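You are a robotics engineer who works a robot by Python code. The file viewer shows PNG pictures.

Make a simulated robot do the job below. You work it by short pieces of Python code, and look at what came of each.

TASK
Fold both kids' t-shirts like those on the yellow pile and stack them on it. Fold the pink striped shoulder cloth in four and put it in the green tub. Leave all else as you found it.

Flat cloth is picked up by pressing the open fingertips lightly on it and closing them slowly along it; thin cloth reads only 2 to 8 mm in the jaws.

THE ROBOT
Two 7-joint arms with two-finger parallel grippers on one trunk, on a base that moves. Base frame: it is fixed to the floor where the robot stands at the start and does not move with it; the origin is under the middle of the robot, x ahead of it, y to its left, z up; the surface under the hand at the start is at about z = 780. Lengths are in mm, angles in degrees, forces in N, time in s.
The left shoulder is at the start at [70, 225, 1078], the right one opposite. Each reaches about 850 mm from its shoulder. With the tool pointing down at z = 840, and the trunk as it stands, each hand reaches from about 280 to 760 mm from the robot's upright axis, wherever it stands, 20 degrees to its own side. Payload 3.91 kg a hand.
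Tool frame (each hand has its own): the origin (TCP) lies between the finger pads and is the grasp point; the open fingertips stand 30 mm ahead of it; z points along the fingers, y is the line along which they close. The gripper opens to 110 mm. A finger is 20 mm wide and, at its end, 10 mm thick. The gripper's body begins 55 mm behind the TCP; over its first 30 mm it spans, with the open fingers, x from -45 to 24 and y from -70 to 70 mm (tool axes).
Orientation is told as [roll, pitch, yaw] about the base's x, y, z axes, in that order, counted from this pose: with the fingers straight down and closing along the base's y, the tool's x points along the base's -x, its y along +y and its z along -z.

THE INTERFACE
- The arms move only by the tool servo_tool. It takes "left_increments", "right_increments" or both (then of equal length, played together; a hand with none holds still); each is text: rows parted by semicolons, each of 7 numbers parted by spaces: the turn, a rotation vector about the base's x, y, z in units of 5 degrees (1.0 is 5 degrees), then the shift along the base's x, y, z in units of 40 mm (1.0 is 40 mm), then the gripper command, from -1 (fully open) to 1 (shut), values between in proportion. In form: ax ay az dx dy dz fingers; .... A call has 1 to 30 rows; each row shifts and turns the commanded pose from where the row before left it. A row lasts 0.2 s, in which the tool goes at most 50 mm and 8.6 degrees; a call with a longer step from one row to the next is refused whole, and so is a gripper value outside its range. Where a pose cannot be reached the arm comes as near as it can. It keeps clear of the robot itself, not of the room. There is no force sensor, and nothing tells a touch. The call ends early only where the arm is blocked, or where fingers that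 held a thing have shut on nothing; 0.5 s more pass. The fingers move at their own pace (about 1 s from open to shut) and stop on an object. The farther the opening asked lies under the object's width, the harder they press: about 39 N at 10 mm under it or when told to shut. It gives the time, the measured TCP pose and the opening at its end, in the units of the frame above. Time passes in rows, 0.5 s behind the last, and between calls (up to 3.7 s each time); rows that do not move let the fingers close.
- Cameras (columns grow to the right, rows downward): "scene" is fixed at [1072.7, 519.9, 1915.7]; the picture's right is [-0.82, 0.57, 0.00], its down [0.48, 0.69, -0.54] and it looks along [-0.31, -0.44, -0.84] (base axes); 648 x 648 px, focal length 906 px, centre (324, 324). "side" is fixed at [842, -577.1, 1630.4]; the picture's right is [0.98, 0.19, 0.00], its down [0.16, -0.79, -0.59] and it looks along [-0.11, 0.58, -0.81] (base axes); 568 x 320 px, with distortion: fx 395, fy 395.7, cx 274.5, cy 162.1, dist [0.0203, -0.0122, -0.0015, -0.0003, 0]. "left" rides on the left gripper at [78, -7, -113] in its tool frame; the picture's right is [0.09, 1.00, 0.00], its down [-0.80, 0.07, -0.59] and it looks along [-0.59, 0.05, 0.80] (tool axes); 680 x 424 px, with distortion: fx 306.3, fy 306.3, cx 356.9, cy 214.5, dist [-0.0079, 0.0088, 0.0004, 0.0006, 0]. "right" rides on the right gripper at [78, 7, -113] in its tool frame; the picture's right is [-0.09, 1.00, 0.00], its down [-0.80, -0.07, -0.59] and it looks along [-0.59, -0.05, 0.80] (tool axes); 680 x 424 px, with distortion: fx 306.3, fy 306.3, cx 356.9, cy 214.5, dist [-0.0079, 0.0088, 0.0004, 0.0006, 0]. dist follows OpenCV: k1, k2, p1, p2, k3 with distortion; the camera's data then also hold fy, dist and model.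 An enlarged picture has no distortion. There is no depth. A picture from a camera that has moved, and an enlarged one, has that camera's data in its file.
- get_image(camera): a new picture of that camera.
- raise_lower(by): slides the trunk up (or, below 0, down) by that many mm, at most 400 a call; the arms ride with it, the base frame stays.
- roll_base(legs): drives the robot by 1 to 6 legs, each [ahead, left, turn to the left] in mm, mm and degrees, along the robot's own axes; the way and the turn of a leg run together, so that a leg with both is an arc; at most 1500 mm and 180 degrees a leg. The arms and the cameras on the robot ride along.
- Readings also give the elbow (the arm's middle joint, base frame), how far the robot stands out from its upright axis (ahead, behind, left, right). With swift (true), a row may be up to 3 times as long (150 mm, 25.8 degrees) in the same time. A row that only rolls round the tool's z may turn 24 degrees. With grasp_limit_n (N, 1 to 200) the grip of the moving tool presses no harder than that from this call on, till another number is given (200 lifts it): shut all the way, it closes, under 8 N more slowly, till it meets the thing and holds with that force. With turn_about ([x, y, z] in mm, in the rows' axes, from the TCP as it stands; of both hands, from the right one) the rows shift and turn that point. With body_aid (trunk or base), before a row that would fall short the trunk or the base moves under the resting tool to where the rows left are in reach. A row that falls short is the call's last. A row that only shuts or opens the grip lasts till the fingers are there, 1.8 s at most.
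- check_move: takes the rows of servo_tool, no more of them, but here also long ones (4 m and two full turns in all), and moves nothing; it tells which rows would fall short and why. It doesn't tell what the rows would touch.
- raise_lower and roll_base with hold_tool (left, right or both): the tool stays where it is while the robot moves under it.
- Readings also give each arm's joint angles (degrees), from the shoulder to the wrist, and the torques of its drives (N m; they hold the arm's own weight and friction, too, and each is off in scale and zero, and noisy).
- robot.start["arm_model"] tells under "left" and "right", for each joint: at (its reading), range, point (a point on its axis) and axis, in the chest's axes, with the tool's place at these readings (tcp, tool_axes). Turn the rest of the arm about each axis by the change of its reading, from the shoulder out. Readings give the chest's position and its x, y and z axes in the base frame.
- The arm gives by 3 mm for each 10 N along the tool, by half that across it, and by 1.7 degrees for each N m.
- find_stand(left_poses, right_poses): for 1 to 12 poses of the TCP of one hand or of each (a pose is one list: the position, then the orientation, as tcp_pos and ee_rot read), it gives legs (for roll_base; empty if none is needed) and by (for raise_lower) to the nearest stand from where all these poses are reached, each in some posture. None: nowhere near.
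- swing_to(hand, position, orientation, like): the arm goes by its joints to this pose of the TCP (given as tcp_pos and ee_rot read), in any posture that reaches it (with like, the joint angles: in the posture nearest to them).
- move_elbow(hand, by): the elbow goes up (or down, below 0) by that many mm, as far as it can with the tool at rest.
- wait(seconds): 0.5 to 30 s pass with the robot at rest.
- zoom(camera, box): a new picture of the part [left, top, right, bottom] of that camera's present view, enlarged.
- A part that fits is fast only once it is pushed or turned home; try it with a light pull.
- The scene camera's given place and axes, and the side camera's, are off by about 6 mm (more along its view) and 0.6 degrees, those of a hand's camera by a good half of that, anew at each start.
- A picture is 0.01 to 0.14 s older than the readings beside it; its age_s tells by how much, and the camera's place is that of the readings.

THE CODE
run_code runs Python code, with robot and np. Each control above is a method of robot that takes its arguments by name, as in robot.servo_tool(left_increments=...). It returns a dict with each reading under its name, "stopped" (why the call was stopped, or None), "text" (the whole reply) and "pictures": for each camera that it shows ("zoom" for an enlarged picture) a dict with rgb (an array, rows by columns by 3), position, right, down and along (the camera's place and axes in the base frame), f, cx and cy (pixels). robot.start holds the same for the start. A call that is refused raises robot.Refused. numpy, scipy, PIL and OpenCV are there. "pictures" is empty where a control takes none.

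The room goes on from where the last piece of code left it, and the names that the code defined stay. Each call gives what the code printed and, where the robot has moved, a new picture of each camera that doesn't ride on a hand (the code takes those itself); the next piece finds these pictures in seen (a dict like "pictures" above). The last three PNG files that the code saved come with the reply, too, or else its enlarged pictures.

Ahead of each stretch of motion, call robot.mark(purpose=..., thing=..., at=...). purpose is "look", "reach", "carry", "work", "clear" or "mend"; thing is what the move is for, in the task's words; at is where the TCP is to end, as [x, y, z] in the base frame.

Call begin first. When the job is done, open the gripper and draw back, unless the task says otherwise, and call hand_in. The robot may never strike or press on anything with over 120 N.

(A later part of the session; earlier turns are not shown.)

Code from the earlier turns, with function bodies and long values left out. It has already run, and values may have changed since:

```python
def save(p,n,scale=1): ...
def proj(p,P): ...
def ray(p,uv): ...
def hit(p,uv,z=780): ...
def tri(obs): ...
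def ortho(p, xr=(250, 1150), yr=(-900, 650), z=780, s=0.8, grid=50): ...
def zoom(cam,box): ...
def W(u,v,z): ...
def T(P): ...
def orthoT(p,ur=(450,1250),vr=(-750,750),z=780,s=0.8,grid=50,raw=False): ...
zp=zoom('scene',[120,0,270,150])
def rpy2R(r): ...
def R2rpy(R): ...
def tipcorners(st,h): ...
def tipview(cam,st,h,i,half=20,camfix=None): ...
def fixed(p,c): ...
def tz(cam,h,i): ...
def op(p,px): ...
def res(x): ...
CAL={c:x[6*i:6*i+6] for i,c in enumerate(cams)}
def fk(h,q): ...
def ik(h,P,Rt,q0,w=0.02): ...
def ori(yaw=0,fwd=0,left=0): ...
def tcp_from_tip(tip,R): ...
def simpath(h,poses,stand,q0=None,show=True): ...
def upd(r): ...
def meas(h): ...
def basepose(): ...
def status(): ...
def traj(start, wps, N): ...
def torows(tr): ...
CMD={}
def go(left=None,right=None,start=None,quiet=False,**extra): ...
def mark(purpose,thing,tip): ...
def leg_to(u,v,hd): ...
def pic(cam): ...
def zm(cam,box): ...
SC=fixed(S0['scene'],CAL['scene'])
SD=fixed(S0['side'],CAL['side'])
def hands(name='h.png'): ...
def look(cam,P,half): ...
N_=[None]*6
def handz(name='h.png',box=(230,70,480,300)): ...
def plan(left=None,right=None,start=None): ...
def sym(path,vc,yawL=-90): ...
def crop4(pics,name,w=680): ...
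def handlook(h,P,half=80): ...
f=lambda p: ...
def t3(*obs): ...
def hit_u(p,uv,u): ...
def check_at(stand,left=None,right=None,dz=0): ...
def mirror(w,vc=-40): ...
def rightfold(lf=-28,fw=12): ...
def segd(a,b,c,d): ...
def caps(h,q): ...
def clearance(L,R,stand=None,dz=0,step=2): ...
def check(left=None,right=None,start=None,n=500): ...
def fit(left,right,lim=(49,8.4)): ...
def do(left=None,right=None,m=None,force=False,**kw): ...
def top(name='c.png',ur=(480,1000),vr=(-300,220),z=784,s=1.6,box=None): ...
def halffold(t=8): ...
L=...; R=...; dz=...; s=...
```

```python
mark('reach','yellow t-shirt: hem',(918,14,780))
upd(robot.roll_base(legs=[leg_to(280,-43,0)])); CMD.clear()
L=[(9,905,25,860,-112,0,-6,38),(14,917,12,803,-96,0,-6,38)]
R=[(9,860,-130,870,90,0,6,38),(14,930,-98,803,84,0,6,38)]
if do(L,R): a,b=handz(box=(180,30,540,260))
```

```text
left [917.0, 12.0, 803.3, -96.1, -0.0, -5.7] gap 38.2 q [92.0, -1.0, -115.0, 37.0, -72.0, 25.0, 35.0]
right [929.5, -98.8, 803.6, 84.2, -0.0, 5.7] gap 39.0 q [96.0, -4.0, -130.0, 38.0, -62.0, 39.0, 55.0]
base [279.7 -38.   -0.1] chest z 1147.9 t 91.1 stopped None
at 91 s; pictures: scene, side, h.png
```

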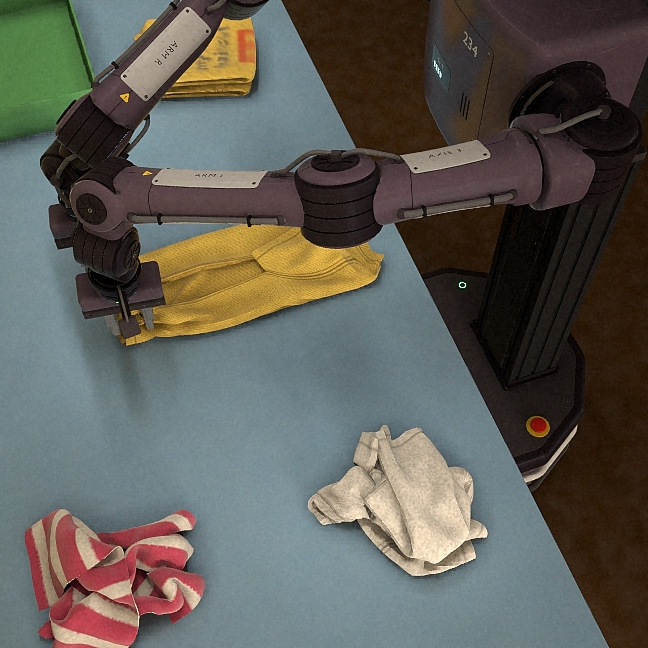

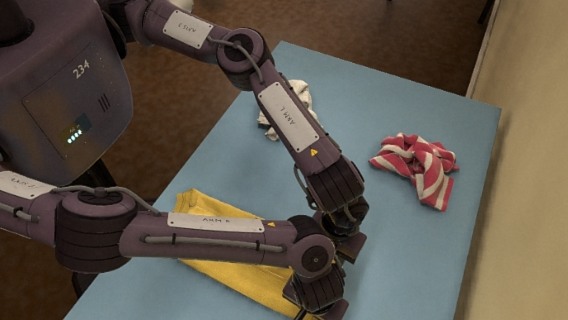

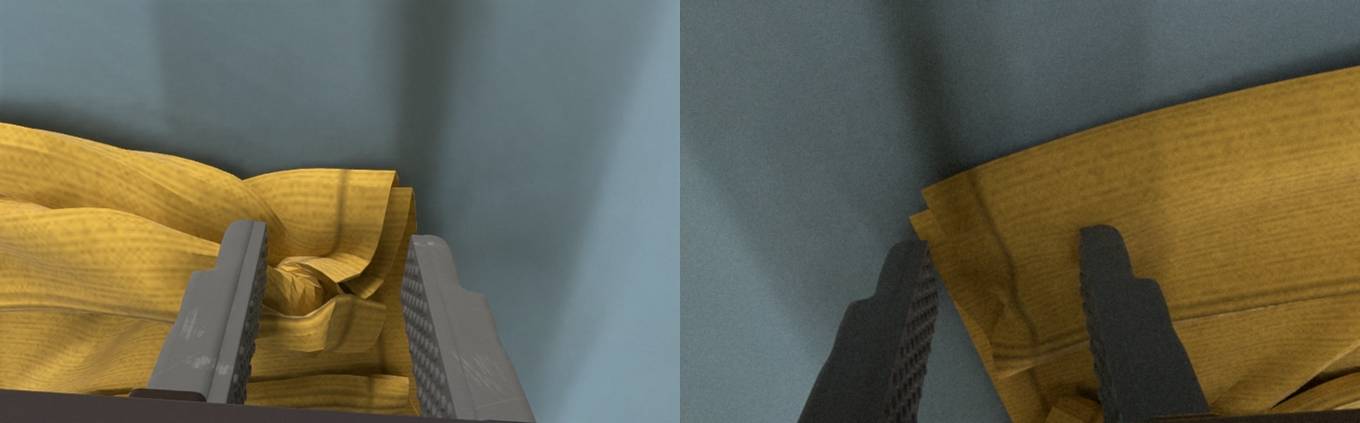

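```python
L=[(2,917,13,792,-93,0,-6,38),(4,917,13,780,-92,0,-6,38),(5,*N_,38),(10,*N_,0),(11,*N_,0)]
R=[(2,932,-98,792,91,0,6,38),(4,932,-98,780,94,0,6,38),(5,*N_,38),(10,*N_,0),(11,*N_,0)]
if do(L,R): a,b=handz(box=(180,30,540,260))
```

```text
left [916.3, 13.1, 786.3, -92.2, 0.1, -6.1] gap 3.8 q [90.0, -2.0, -114.0, 34.0, -71.0, 25.0, 38.0]
right [931.2, -99.0, 784.6, 94.1, 0.1, 5.9] gap 5.4 q [94.0, -5.0, -135.0, 35.0, -57.0, 42.0, 48.0]
base [279.7 -38.   -0.1] chest z 1148.0 t 99.7 stopped None
at 100 s; pictures: scene, side, h.png
```

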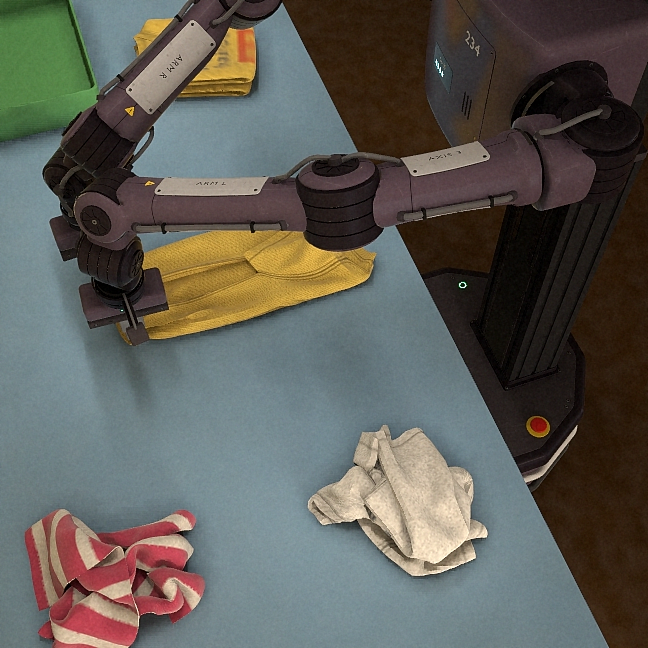

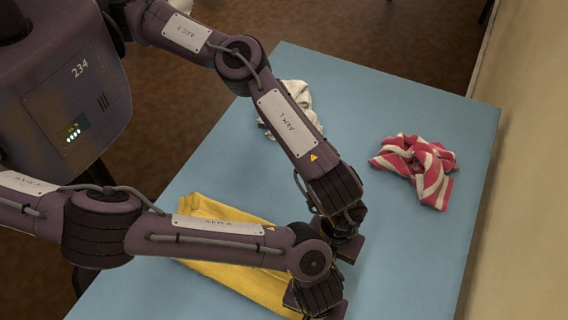

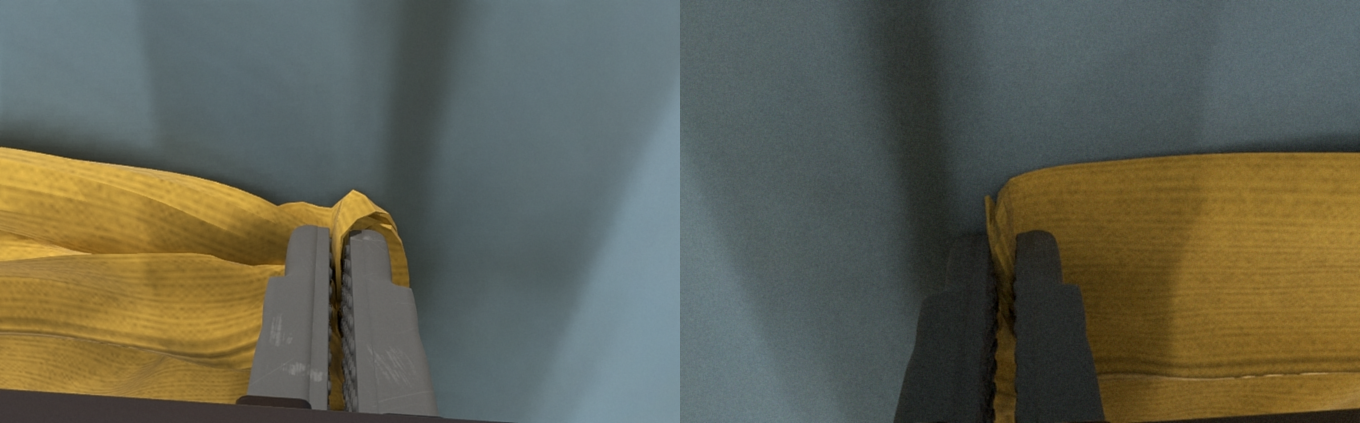

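```python
L=[(3,905,13,825,-92,3,-6,0),(7,830,14,895,-91,8,-6,0),(11,735,14,912,-90,12,-6,0),(15,645,14,868,-90,14,-6,0),(19,597,14,803,-90,14,-6,0)]
R=[(3,918,-99,825,93,3,6,0),(7,838,-101,897,92,8,6,0),(11,735,-103,915,90,12,6,0),(15,638,-104,868,90,14,6,0),(19,587,-104,803,90,14,6,0)]
ok=do(L,R,m=('work','yellow t-shirt: fold in half',(597,14,803)))
if ok: a,b=hands(); top(ur=(480,850),vr=(-230,140),z=790,s=2)
```

```text
left [597.3, 13.9, 803.3, -89.9, 14.0, -6.0] gap 3.5 q [101.0, 24.0, -114.0, 136.0, -68.0, -22.0, 108.0]
right [586.8, -104.2, 802.6, 90.0, 13.9, 6.1] gap 5.3 q [104.0, 24.0, -117.0, 139.0, -66.0, -23.0, 110.0]
base [279.7 -38.   -0.1] chest z 1147.6 t 104.6 stopped None
at 105 s; pictures: scene, side, h.png, c.png
```

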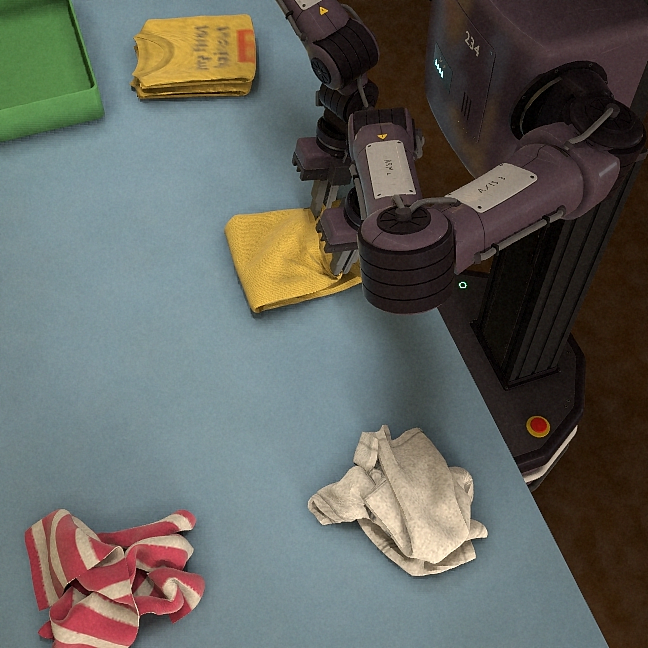

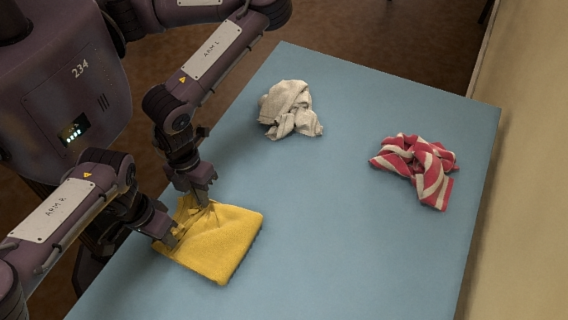

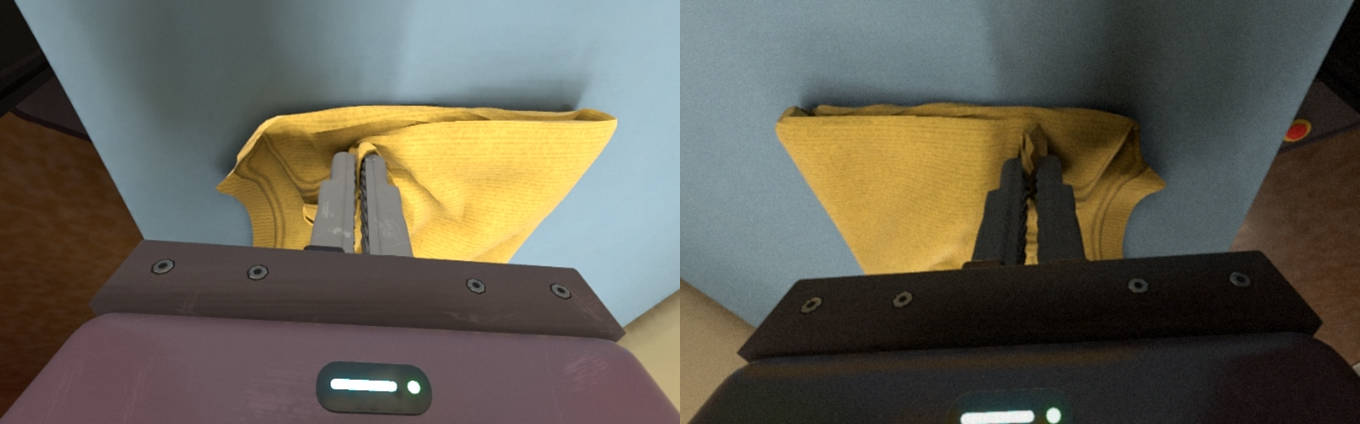

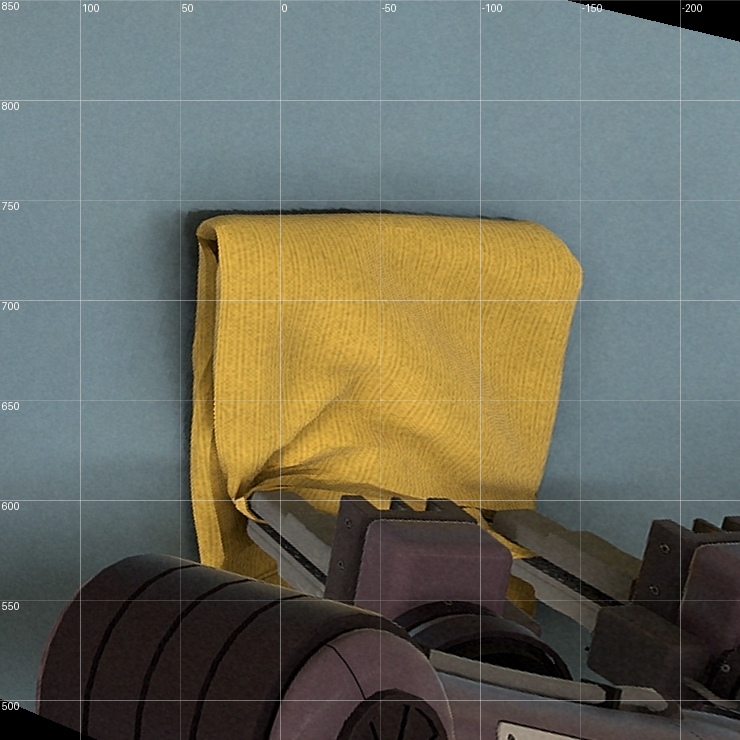

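```python
print(T(hit(a,(218,187),783)).round(),T(hit(b,(1165-680,186),783)).round(),T(hit(a,(265,120),788)).round(),T(hit(b,(1138-680,121),788)).round())
L=[(2,588,14,801,-90,10,-6,24),(6,548,14,800,-90,0,-6,30),(9,556,14,830,-90,0,-6,46)]
R=[(2,578,-104,801,90,10,6,24),(6,542,-104,800,90,0,6,30),(9,552,-104,830,90,0,6,46)]
if do(L,R,m=('clear','yellow t-shirt',(556,14,830))):
    a,b=handz(box=(130,30,590,300)); z2=zm('side',[130,180,290,290]); save(z2,'b.png',1.6)
```

```text
[525.  -8. 783.] [520. -88. 783.] [554.  34. 788.] [ 539. -127.  788.]
left [556.0, 13.7, 830.2, -90.1, 0.2, -5.8] gap 45.8 q [103.0, 28.0, -107.0, 137.0, -69.0, -2.0, 107.0]
right [551.9, -104.1, 829.7, 90.2, 0.1, 5.9] gap 46.2 q [106.0, 30.0, -111.0, 139.0, -65.0, -2.0, 107.0]
base [279.7 -38.   -0.1] chest z 1147.2 t 106.8 stopped None
at 107 s; pictures: scene, side, h.png, b.png
```

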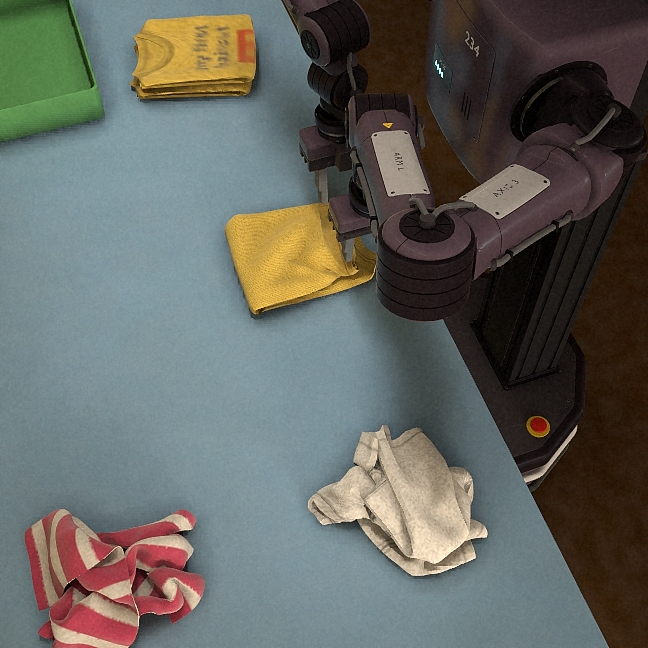

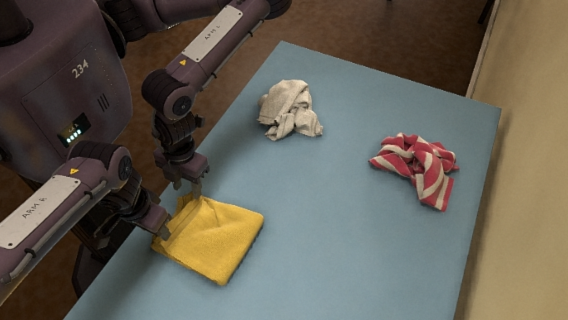

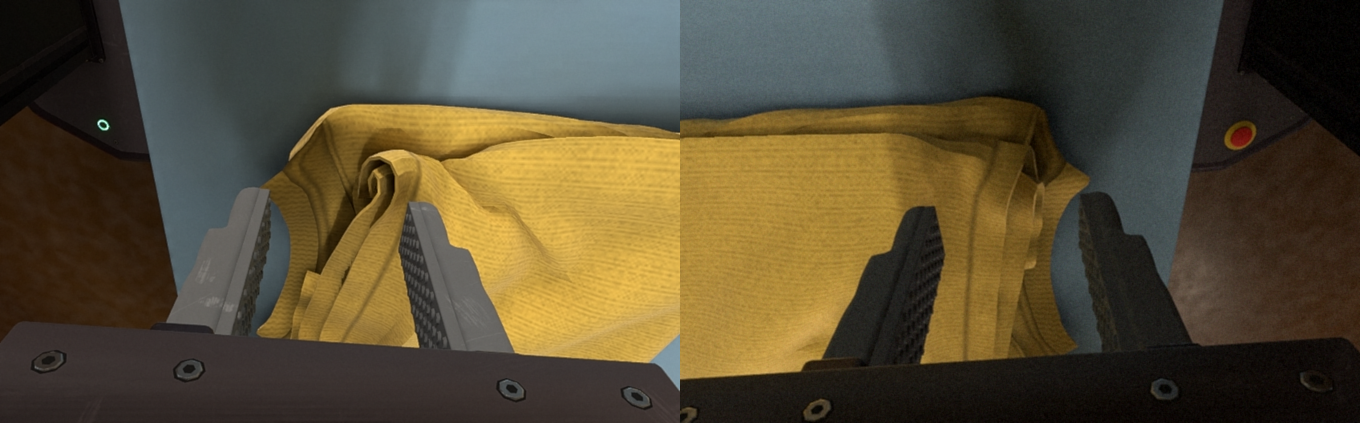

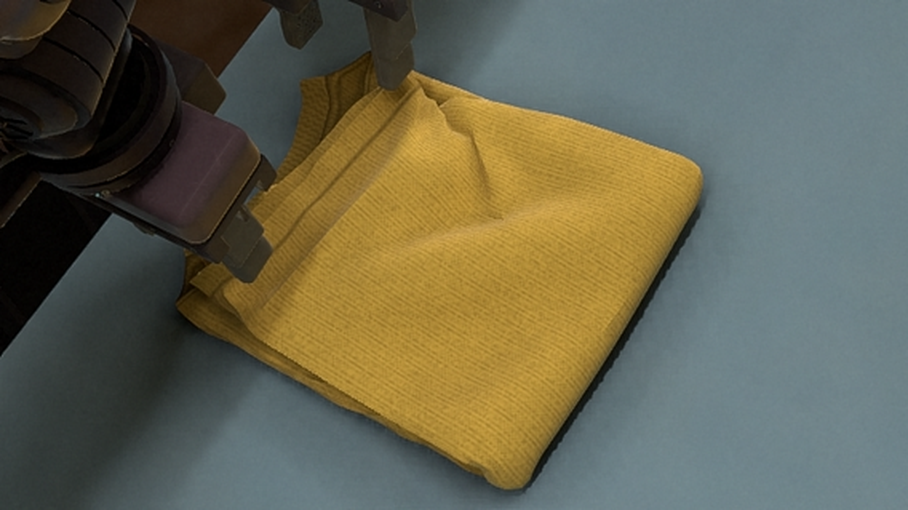

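```python
L=[(4,573,13,798,-90,5,-2,54),(6,573.5,13,780,-90,5,-2,54),(7,*N_,54),(11,573.5,13,780,-90,7.5,-2,25),(14,573.5,13,780,-90,11,-2,0),(15,*N_,0)]
R=[(4,562,-108,798,90,5,2,50),(6,562,-108,780,90,5,2,50),(7,*N_,50),(11,562,-108,780,90,7.5,2,24),(14,562,-108,780,90,11,2,0),(15,*N_,0)]
if do(L,R,m=('reach','folded yellow t-shirt',(573,13,780))): a,b=handz(box=(180,30,540,260))
```

```text
left [574.0, 11.9, 786.1, -90.1, 11.7, -2.2] gap 8.5 q [99.0, 17.0, -115.0, 134.0, -70.0, -20.0, 114.0]
right [562.7, -107.0, 785.1, 89.8, 11.8, 2.6] gap 8.0 q [102.0, 18.0, -118.0, 138.0, -68.0, -22.0, 116.0]
base [279.7 -38.   -0.1] chest z 1147.6 t 110.3 stopped None
at 110 s; pictures: scene, side, h.png
```

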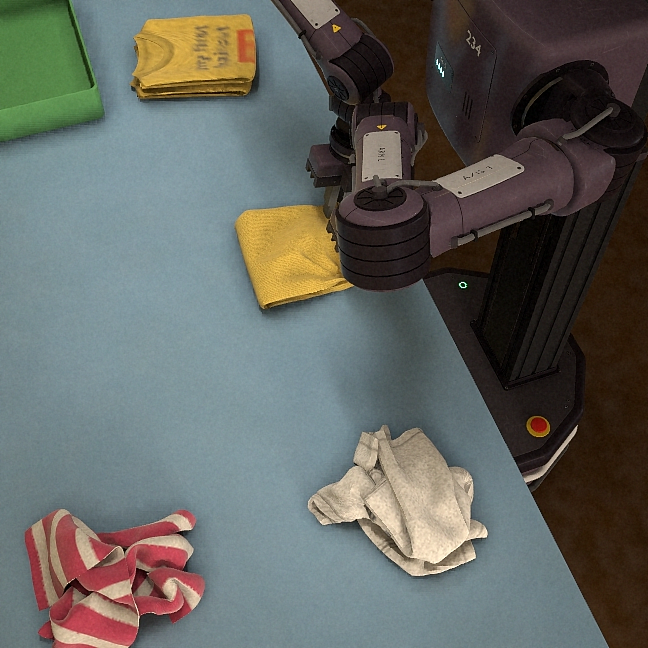

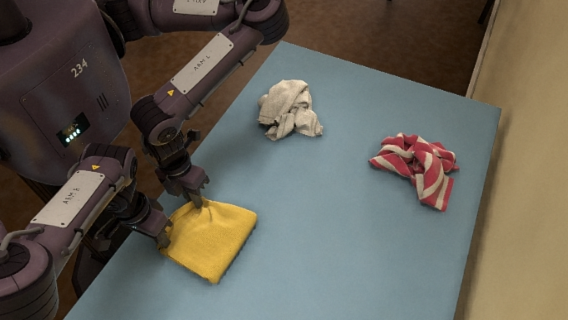

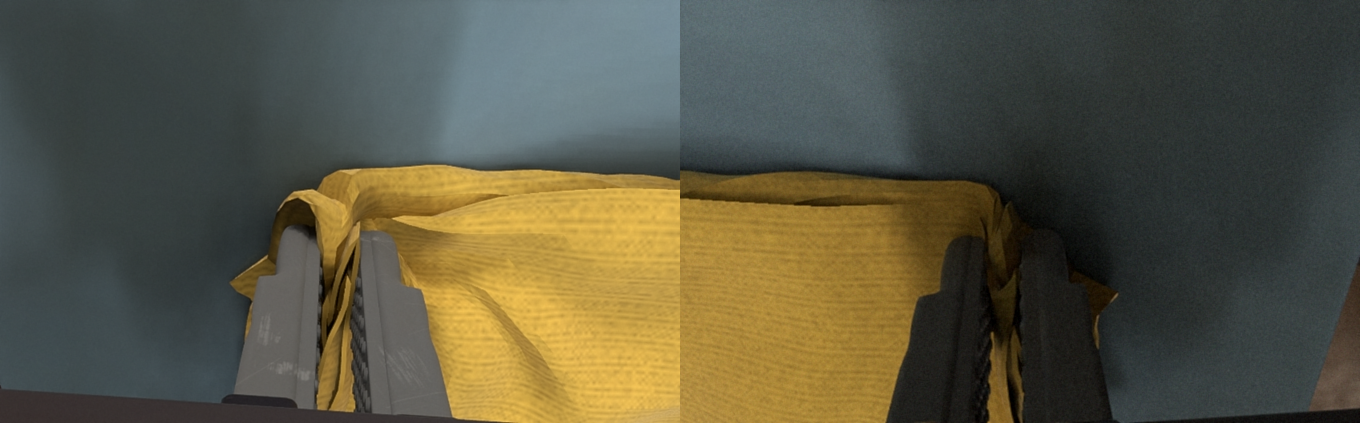

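```python
L=[(3,580,13,820,-90,11,-2,0),(8,640,13,915,-90,8,-2,0),(12,690,13,1000,-90,5,-2,0)]
R=[(3,570,-108,820,90,11,2,0),(8,634,-108,915,90,8,2,0),(12,690,-108,1000,90,5,2,0)]
if do(L,R,m=('carry','folded yellow t-shirt',(690,13,1000))):
    a,b=hands(); save(look('scene',(690,-45,920),110),'a.png')
```

```text
left [689.5, 12.8, 1000.1, -90.1, 5.1, -1.8] gap 7.4 q [135.0, 25.0, -110.0, 116.0, -69.0, 31.0, 91.0]
right [689.7, -108.0, 999.7, 90.1, 5.2, 2.0] gap 7.7 q [136.0, 28.0, -111.0, 118.0, -70.0, 30.0, 90.0]
base [279.7 -38.   -0.1] chest z 1147.6 t 113.6 stopped None
at 114 s; pictures: scene, side, h.png, a.png
```

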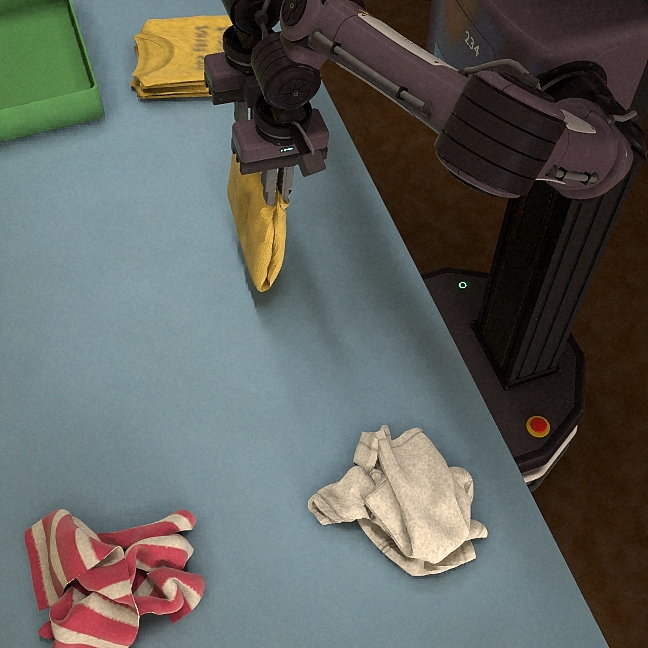

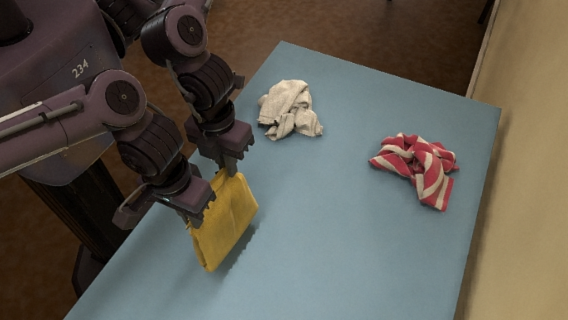

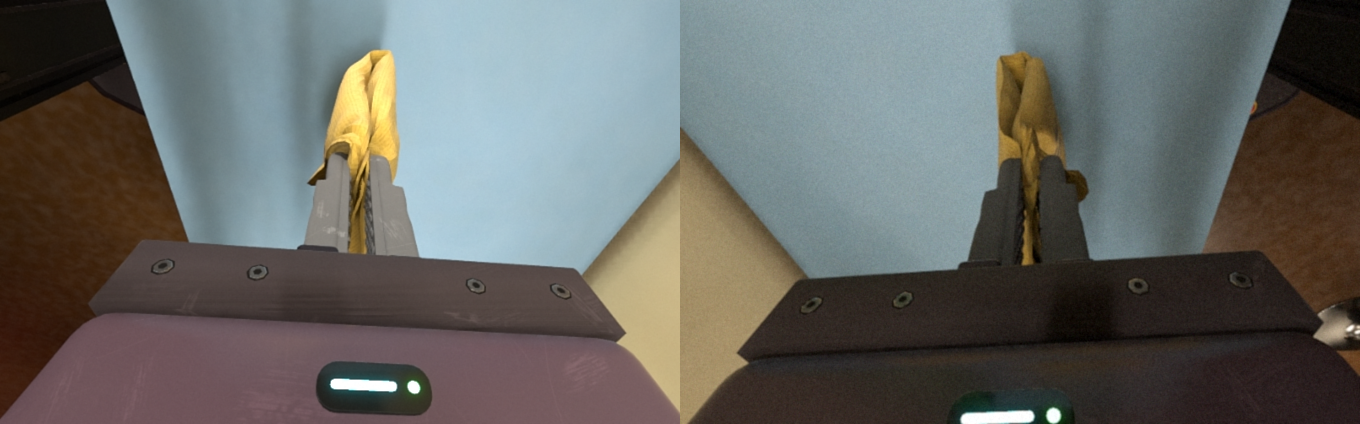

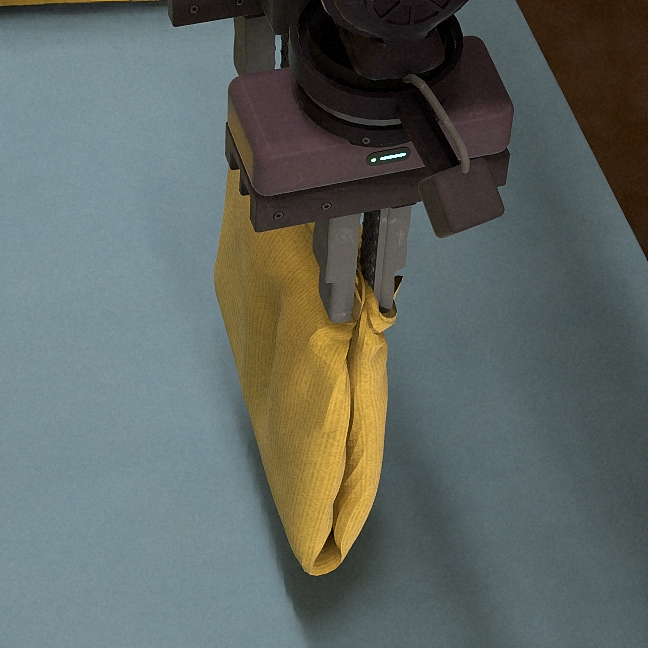

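```python
t3((SC,(263,291)),(SD,(259,207)),(a,(380,52)))
ZP=fixed(zp,CAL['scene'])
def opp(px): return proj(zp,W(860-px[1]/3,-360-px[0]/3,820))
feat={'bot fold L':(24,690),'top fold L':(113,735),'bot hem L':(180,168),'top hem L':(247,203),'top sh L':(262,222),'bot collar L':(305,146),'top collar L':(373,175),'top collar R':(655,248),'top sh R':(770,355),'top fold R':(628,890),'comb L':(277,727),'comb R':(527,795)}
for k,v in feat.items(): print(k,[T(hit(ZP,opp(v),z)).round()[:2].tolist() for z in (783,800,815,830)])
```

```text
[725.   43.1 842.6] [0.8, 6.8, 6.1]
bot fold L [[619.0, -418.0], [623.0, -400.0], [626.0, -384.0], [630.0, -368.0]]
top fold L [[603.0, -449.0], [607.0, -430.0], [611.0, -414.0], [615.0, -398.0]]
bot hem L [[799.0, -470.0], [801.0, -451.0], [802.0, -435.0], [803.0, -418.0]]
top hem L [[787.0, -493.0], [789.0, -474.0], [790.0, -457.0], [792.0, -440.0]]
top sh L [[781.0, -499.0], [783.0, -479.0], [784.0, -462.0], [786.0, -445.0]]
bot collar L [[807.0, -513.0], [809.0, -494.0], [810.0, -477.0], [811.0, -459.0]]
top collar L [[797.0, -537.0], [799.0, -517.0], [800.0, -500.0], [801.0, -482.0]]
top collar R [[773.0, -635.0], [774.0, -614.0], [776.0, -595.0], [778.0, -576.0]]
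top sh R [[736.0, -675.0], [738.0, -653.0], [740.0, -634.0], [742.0, -615.0]]
top fold R [[550.0, -628.0], [555.0, -607.0], [560.0, -588.0], [564.0, -570.0]]
comb L [[606.0, -506.0], [610.0, -486.0], [614.0, -469.0], [618.0, -452.0]]
comb R [[583.0, -593.0], [588.0, -572.0], [592.0, -554.0], [596.0, -536.0]]
at 114 s; pictures: none, as the robot has not moved
```

```python
PA=-14.3; PF=np.array([581.,-500.]); PS=np.array([np.cos(np.radians(PA)),np.sin(np.radians(PA))]); PT=np.array([-PS[1],PS[0]])
def pile(s,t=0): return PF+s*PS+t*PT
def topile(P): d=np.asarray(P)[...,:2]-PF; return np.stack([d@PS,d@PT],-1)
def pw(n,s,t,z,yaw,fw,lf,g):
    p=pile(s,t); tl=fw*PS+lf*PT
    return (n,p[0],p[1],z,yaw+PA,tl[0],tl[1],g)
L=[(5,690,13,1022,-90,-20,-2,0)]; R=[(5,690,-108,1022,90,-20,2,0)]
if do(L,R,m=('carry','folded yellow t-shirt',(*pile(155,60),835))):
    s=pile(-385,9.5); upd(robot.roll_base(legs=[leg_to(s[0],s[1],PA)])); CMD.clear(); status()
    a,b=hands(); zz=zm('scene',[60,0,300,240]); save(zz,'a.png')
    print(topile(meas('left')),topile(meas('right')))
```

```text
left [689.5, 12.8, 1022.4, -90.0, -19.9, -1.8] gap 7.2 q [137.0, 12.0, -124.0, 95.0, -70.0, 64.0, 74.0]
right [689.9, -108.4, 1021.6, 89.8, -19.8, 2.0] gap 7.2 q [138.0, 15.0, -125.0, 96.0, -71.0, 63.0, 72.0]
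base [279.7 -38.   -0.1] chest z 1147.7 t 118.1 stopped None
left [620.0, -451.4, 1022.2, -104.3, -19.7, 3.2] gap 7.0 q [137.0, 12.0, -124.0, 95.0, -70.0, 64.0, 74.0]
right [590.3, -568.9, 1021.3, 75.5, -18.7, 6.9] gap 7.2 q [138.0, 15.0, -125.0, 96.0, -71.0, 63.0, 72.0]
base [ 208.9 -402.4  -14.5] chest z 1147.7 t 121.0 stopped None
[25.79934428 56.75830521] [ 26.01701903 -64.4815327 ]
at 122 s; pictures: scene, side, h.png, a.png
```

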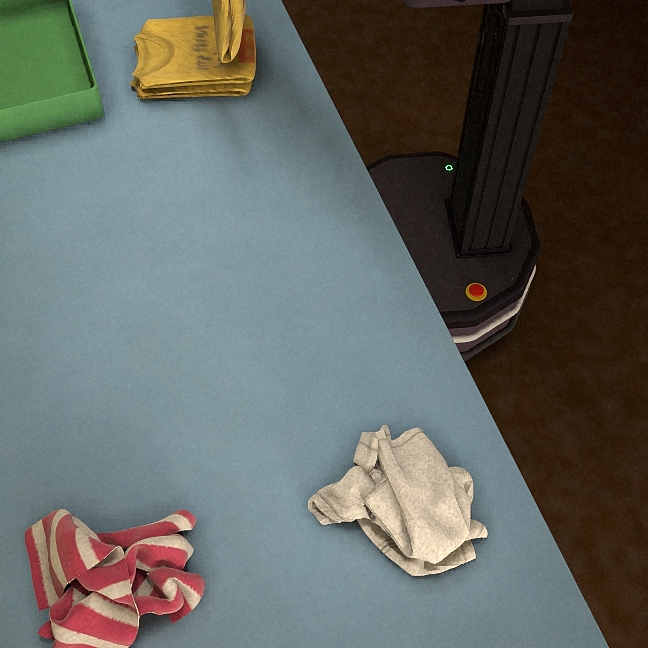

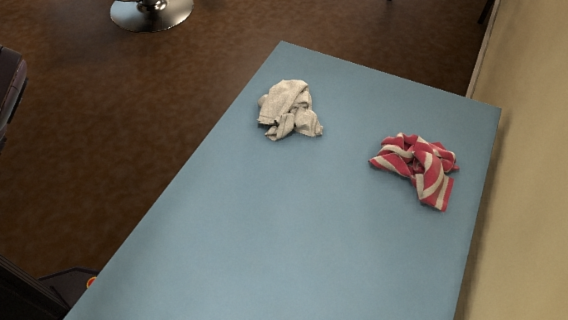

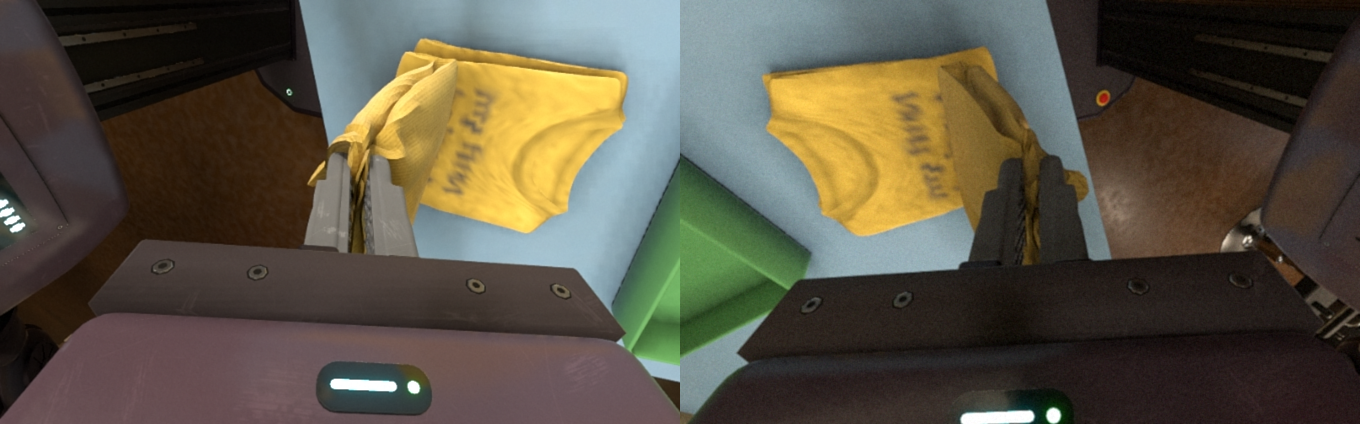

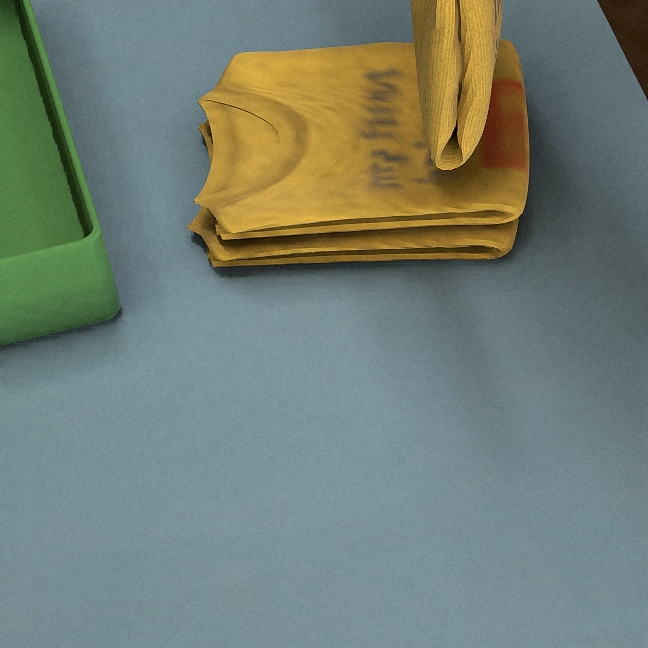

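```python
def tp(name,*obs):
    X,e=tri(list(obs)); X=T(X); print(name,topile(X).round(1),X.round(),e); return X
tp('collar L',(zz,(196,200)),(a,(624,120)),(b,(847-680,230)))
tp('collar R',(zz,(198,102)),(a,(567,209)),(b,(767-680,127)))
tp('sh L',(zz,(215,229)),(a,(626,77)),(b,(862-680,236)))
tp('sh R',(zz,(236,53)),(a,(528,233)),(b,(765-680,78)))
tp('fold L top',(zz,(522,210)),(a,(406,53)))
tp('fold R top',(zz,(513,43)),(b,(986-680,48)))
tp('comb text m',(zz,(390,188)),(a,(482,91)),(b,(938-680,199)))
tp('packet L',(zz,(448,169)),(a,(447,59)))
print('packet R',[topile(T(hit(b,(950-680,65),z))).round() for z in (860,870)])
tp('tub rim corner',(zz,(100,236)),(b,(806-680,278)))
print('tub bottom corner',T(hit(zz,(120,315),780)).round(),T(hit(b,(811-680,254),780)).round(),T(hit(b,(682-680,157),780)).round(),T(hit(a,(612,305),780)).round())
print('rim',T(hit(b,(690-680,197),850)).round(),T(hit(a,(622,333),850)).round(),T(hit(a,(680,190),850)).round())
```

```text
collar L [201.4  62.1] [ 792. -490.  825.] [8.2, 6.7, 9.1]
collar R [212.6 -53.3] [ 774. -604.  806.] [1.6, 1.5, 0.4]
sh L [191.2  86.1] [ 788. -464.  815.] [6.6, 1.9, 4.8]
sh R [187.4 -93.7] [ 739. -637.  813.] [0.8, 2.2, 1.6]
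fold L top [-1.2 76.6] [ 599. -425.  811.] [0.2, 0.2]
fold R top [ -1.7 -89.7] [ 557. -586.  812.] [0.6, 0.6]
comb text m [84.4 58.1] [ 677. -465.  821.] [1.3, 3.8, 4.1]
packet L [43.7 84.9] [ 644. -428.  855.] [0.1, 0.1]
packet R [array([ 41., -89.]), array([ 42., -91.])]
tub rim corner [260.8 109.1] [ 861. -459.  835.] [5.8, 5.8]
tub bottom corner [ 867. -449.  780.] [ 865. -453.  780.] [ 865. -606.  780.] [ 861. -773.  780.]
rim [ 840. -588.  850.] [ 848. -744.  850.] [ 836. -550.  850.]
at 122 s; pictures: none, as the robot has not moved
```

```python
path=[(3,-8,992,-22),(6,46,974,-25),(9,87,957,-28),(12,120,929,-30),(15,144,893,-30),(18,156,858,-30),(21,160,838,-30)]
L=[pw(n,s,56,z,-90,f,-2,0) for n,s,z,f in path]; R=[pw(n,s,-65.5,z,90,f,2,0) for n,s,z,f in path]
if do(L,R,m=('carry','folded yellow t-shirt: onto the yellow pile',(*pile(160,56),838))):
    a,b=hands(); zz=zm('scene',[90,0,290,200]); save(zz,'a.png')
```

```text
NOT DONE: left hand would fall short: row 10, 11, 14, 15, 17 (row 10: the arm would meet the other arm; short by 15.0 mm and 1.0 degrees; the last pose is in reach with the trunk moved by 100.0 mm; with body_aid the robot looks for a place from which the rows are in reach)
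right hand would fall short: row 11, 12, 13, 14, 15, 17 (row 11: the arm would meet the other arm; short by 9.0 mm and 1.0 degrees; the last pose is in reach with the trunk moved by 50.0 mm; with body_aid the robot looks for a place from which the rows are in reach)
at 122 s; pictures: scene, side
```

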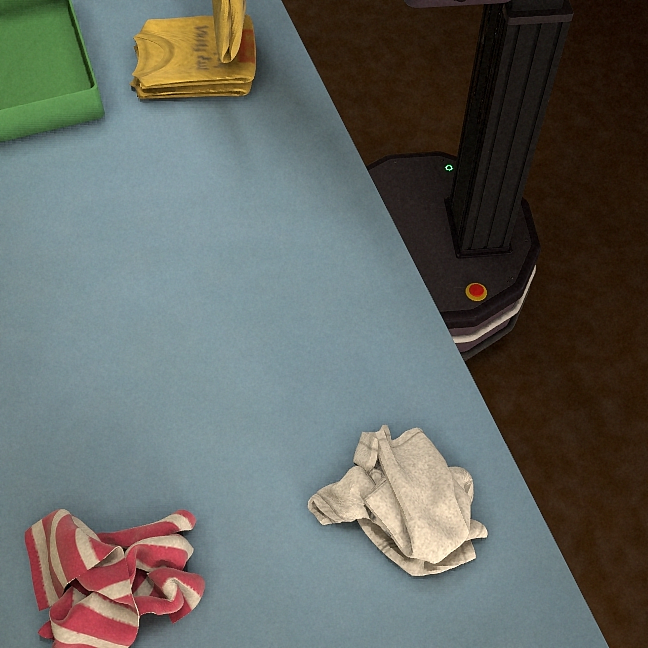

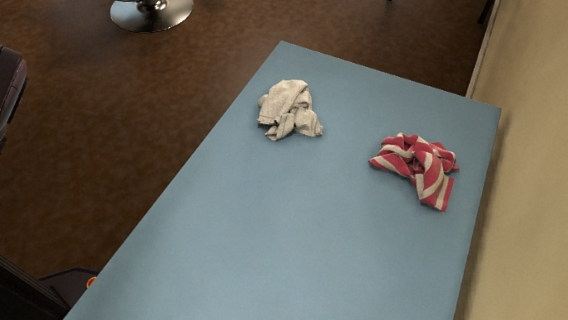

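```python
for lf in (6,9,12):
    L=[pw(n,s,56,z,-90,f,-min(lf,2+n*0.8),0) for n,s,z,f in path]; R=[pw(n,s,-65.5,z,90,f,min(lf,2+n*0.8),0) for n,s,z,f in path]
    if do(L,R,m=('carry','folded yellow t-shirt: onto the yellow pile',(*pile(160,56),838))):
        print(lf); a,b=hands(); zz=zm('scene',[90,0,290,200]); save(zz,'a.png'); break
```

```text
NOT DONE: left hand would fall short: row 12, 13, 14, 15, 17, 21 (row 12: the arm would meet the other arm; short by 8.0 mm and 0.0 degrees; the last pose is in reach with the trunk moved by 50.0 mm; with body_aid the robot looks for a place from which the rows are in reach)
right hand would fall short: row 12, 13, 14, 15, 17 (row 12: the arm would meet the other arm; short by 12.0 mm and 0.0 degrees; the last pose is in reach with the trunk moved by 100.0 mm; with body_aid the robot looks for a place from which the rows are in reach)
NOT DONE: left hand would fall short: row 14, 15, 16, 19 (row 14: joint 3 at its end (1 is at the shoulder); short by 16.0 mm and 0.0 degrees; the last pose is in reach with the trunk moved by 50.0 mm; with body_aid the robot looks for a place from which the rows are in reach)
right hand would fall short: row 13, 14, 15, 16, 18 (row 13: joint 3 at its end (1 is at the shoulder); short by 6.0 mm and 0.0 degrees; the last pose is in reach with the trunk moved by 100.0 mm; with body_aid the robot looks for a place from which the rows are in reach)
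NOT DONE: left hand would fall short: row 15, 17, 19 (row 15: joint 3 at its end (1 is at the shoulder); short by 7.0 mm and 0.0 degrees; the last pose is in reach with the trunk moved by 100.0 mm; with body_aid the robot looks for a place from which the rows are in reach)
right hand would fall short: row 15, 16, 18 (row 15: joint 3 at its end (1 is at the shoulder); short by 15.0 mm and 0.0 degrees; the last pose is in reach with the trunk moved by 100.0 mm; with body_aid the robot looks for a place from which the rows are in reach)
at 122 s; pictures: scene, side
```

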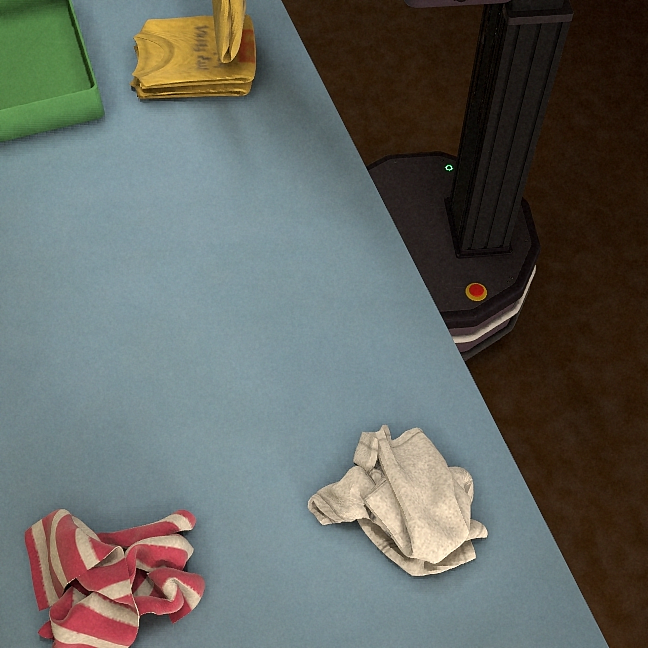

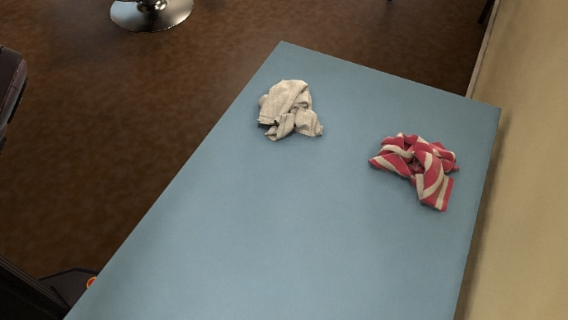

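```python
def laypath(ds=0,n0=0):
    L=[pw(n+n0,s-ds,56,z,-90,f,-min(8,2+n*0.8),0) for n,s,z,f in path]; R=[pw(n+n0,s-ds,-65.5,z,90,f,min(8,2+n*0.8),0) for n,s,z,f in path]
    return L,R
L,R=laypath(80,3)
L=[pw(3,26-80,56,1022,-90,-20,-2,0)]+L+[pw(27,240-80,56,838,-90,-10,-8,30)]; R=[pw(3,26-80,-65.5,1022,90,-20,2,0)]+R+[pw(27,240-80,-65.5,838,90,-10,8,30)]
r=check(L,R)
if 'every row is in reach' in r['text']:
    mark('carry','folded yellow t-shirt: onto the yellow pile',(*pile(160,56),838))
    upd(robot.roll_base(legs=[[80,0,0]],hold_tool='both')); CMD.clear()
    if do(*laypath()):
        a,b=hands(); zz=zm('scene',[90,0,290,200]); save(zz,'a.png')
```

```text
STEP left [31.9  9.2]
STEP right [32.   9.2]
every row is in reach
left [750.3, -485.8, 838.9, -104.4, -31.1, -0.3] gap 6.9 q [109.0, 5.0, -135.0, 72.0, -60.0, 61.0, 65.0]
right [720.9, -602.9, 838.3, 75.6, -26.9, 15.3] gap 7.0 q [109.0, 7.0, -135.0, 73.0, -61.0, 60.0, 62.0]
base [ 289.6 -423.4  -14.3] chest z 1147.5 t 128.8 stopped None
at 129 s; pictures: scene, side, h.png, a.png
```

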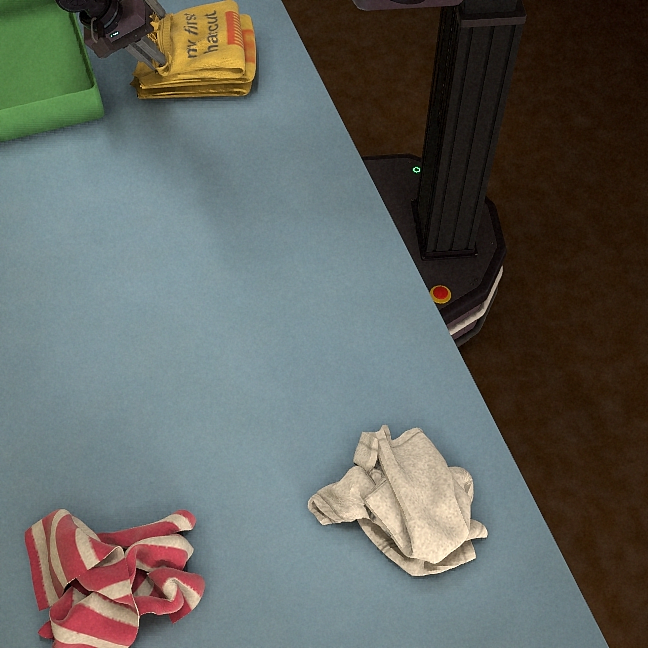

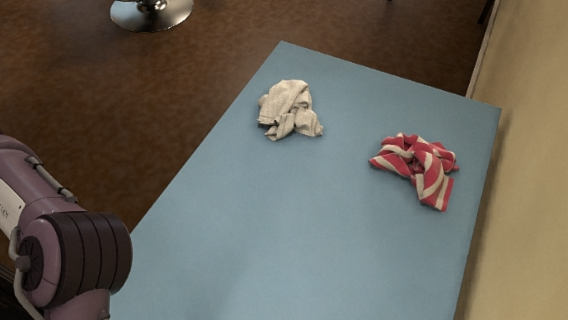

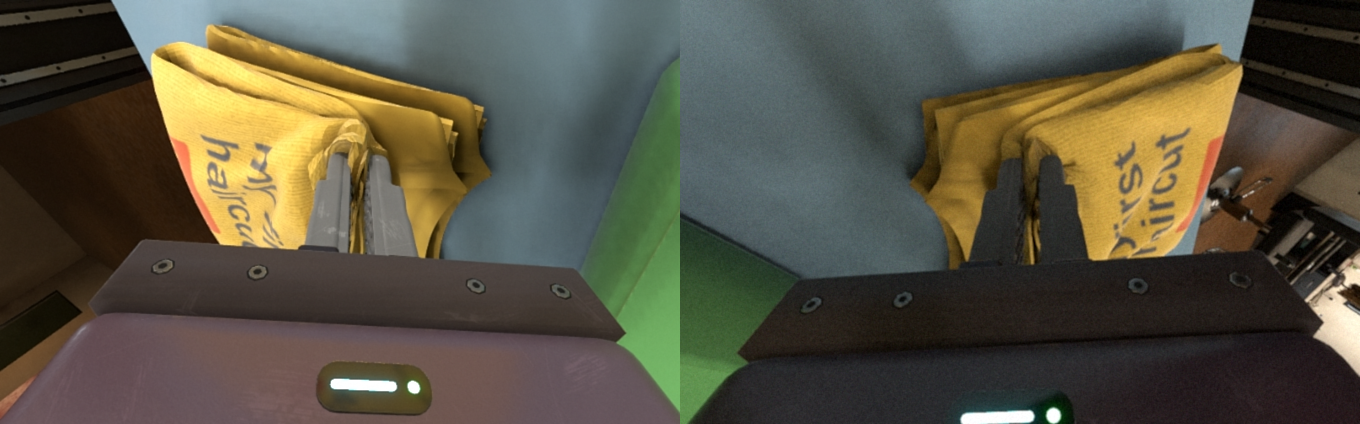

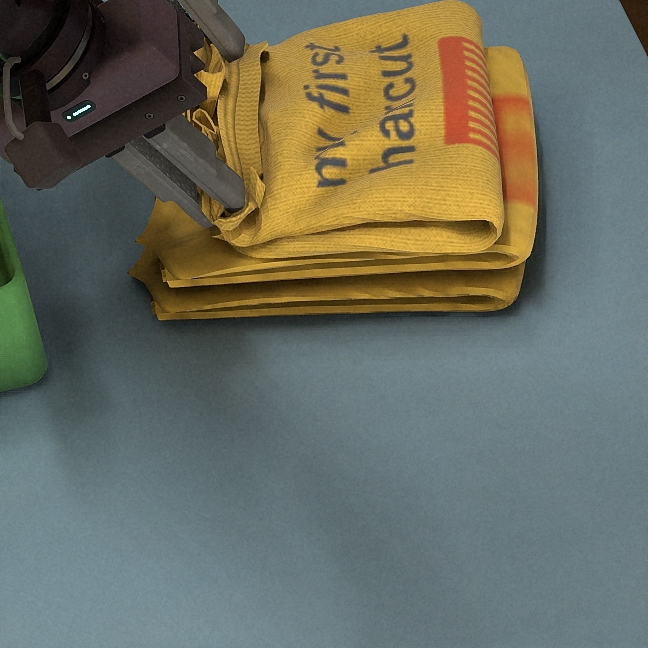

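```python
tp('packet fold L',(zz,(502,232)),(a,(157,50)))
pth=[(2,152,838,-28,0),(5,168,835,-12,32),(8,200,829,-4,32),(11,236,827,0,28),(15,225,910,0,32)]
L=[pw(n,s,56+(n>12)*25,z,-90,f,-8,g) for n,s,z,f,g in pth]; R=[pw(n,s,-65.5-(n>12)*25,z,90,f,8,g) for n,s,z,f,g in pth]
if do(L,R,m=('clear','folded yellow t-shirt',(*pile(225,81),910))):
    a,b=hands(); zz=zm('scene',[90,0,290,200]); save(zz,'a.png')
```

```text
packet fold L [12.2 84.2] [ 614. -421.  835.] [2.0, 2.0]
left [819.0, -477.3, 910.0, -104.1, -2.1, -7.6] gap 32.2 q [121.0, 21.0, -125.0, 92.0, -58.0, 31.0, 72.0]
right [776.5, -643.4, 909.8, 75.8, 2.0, 7.9] gap 31.8 q [121.0, 24.0, -124.0, 92.0, -59.0, 30.0, 69.0]
base [ 289.6 -423.3  -14.3] chest z 1147.7 t 132.6 stopped None
at 133 s; pictures: scene, side, h.png, a.png
```

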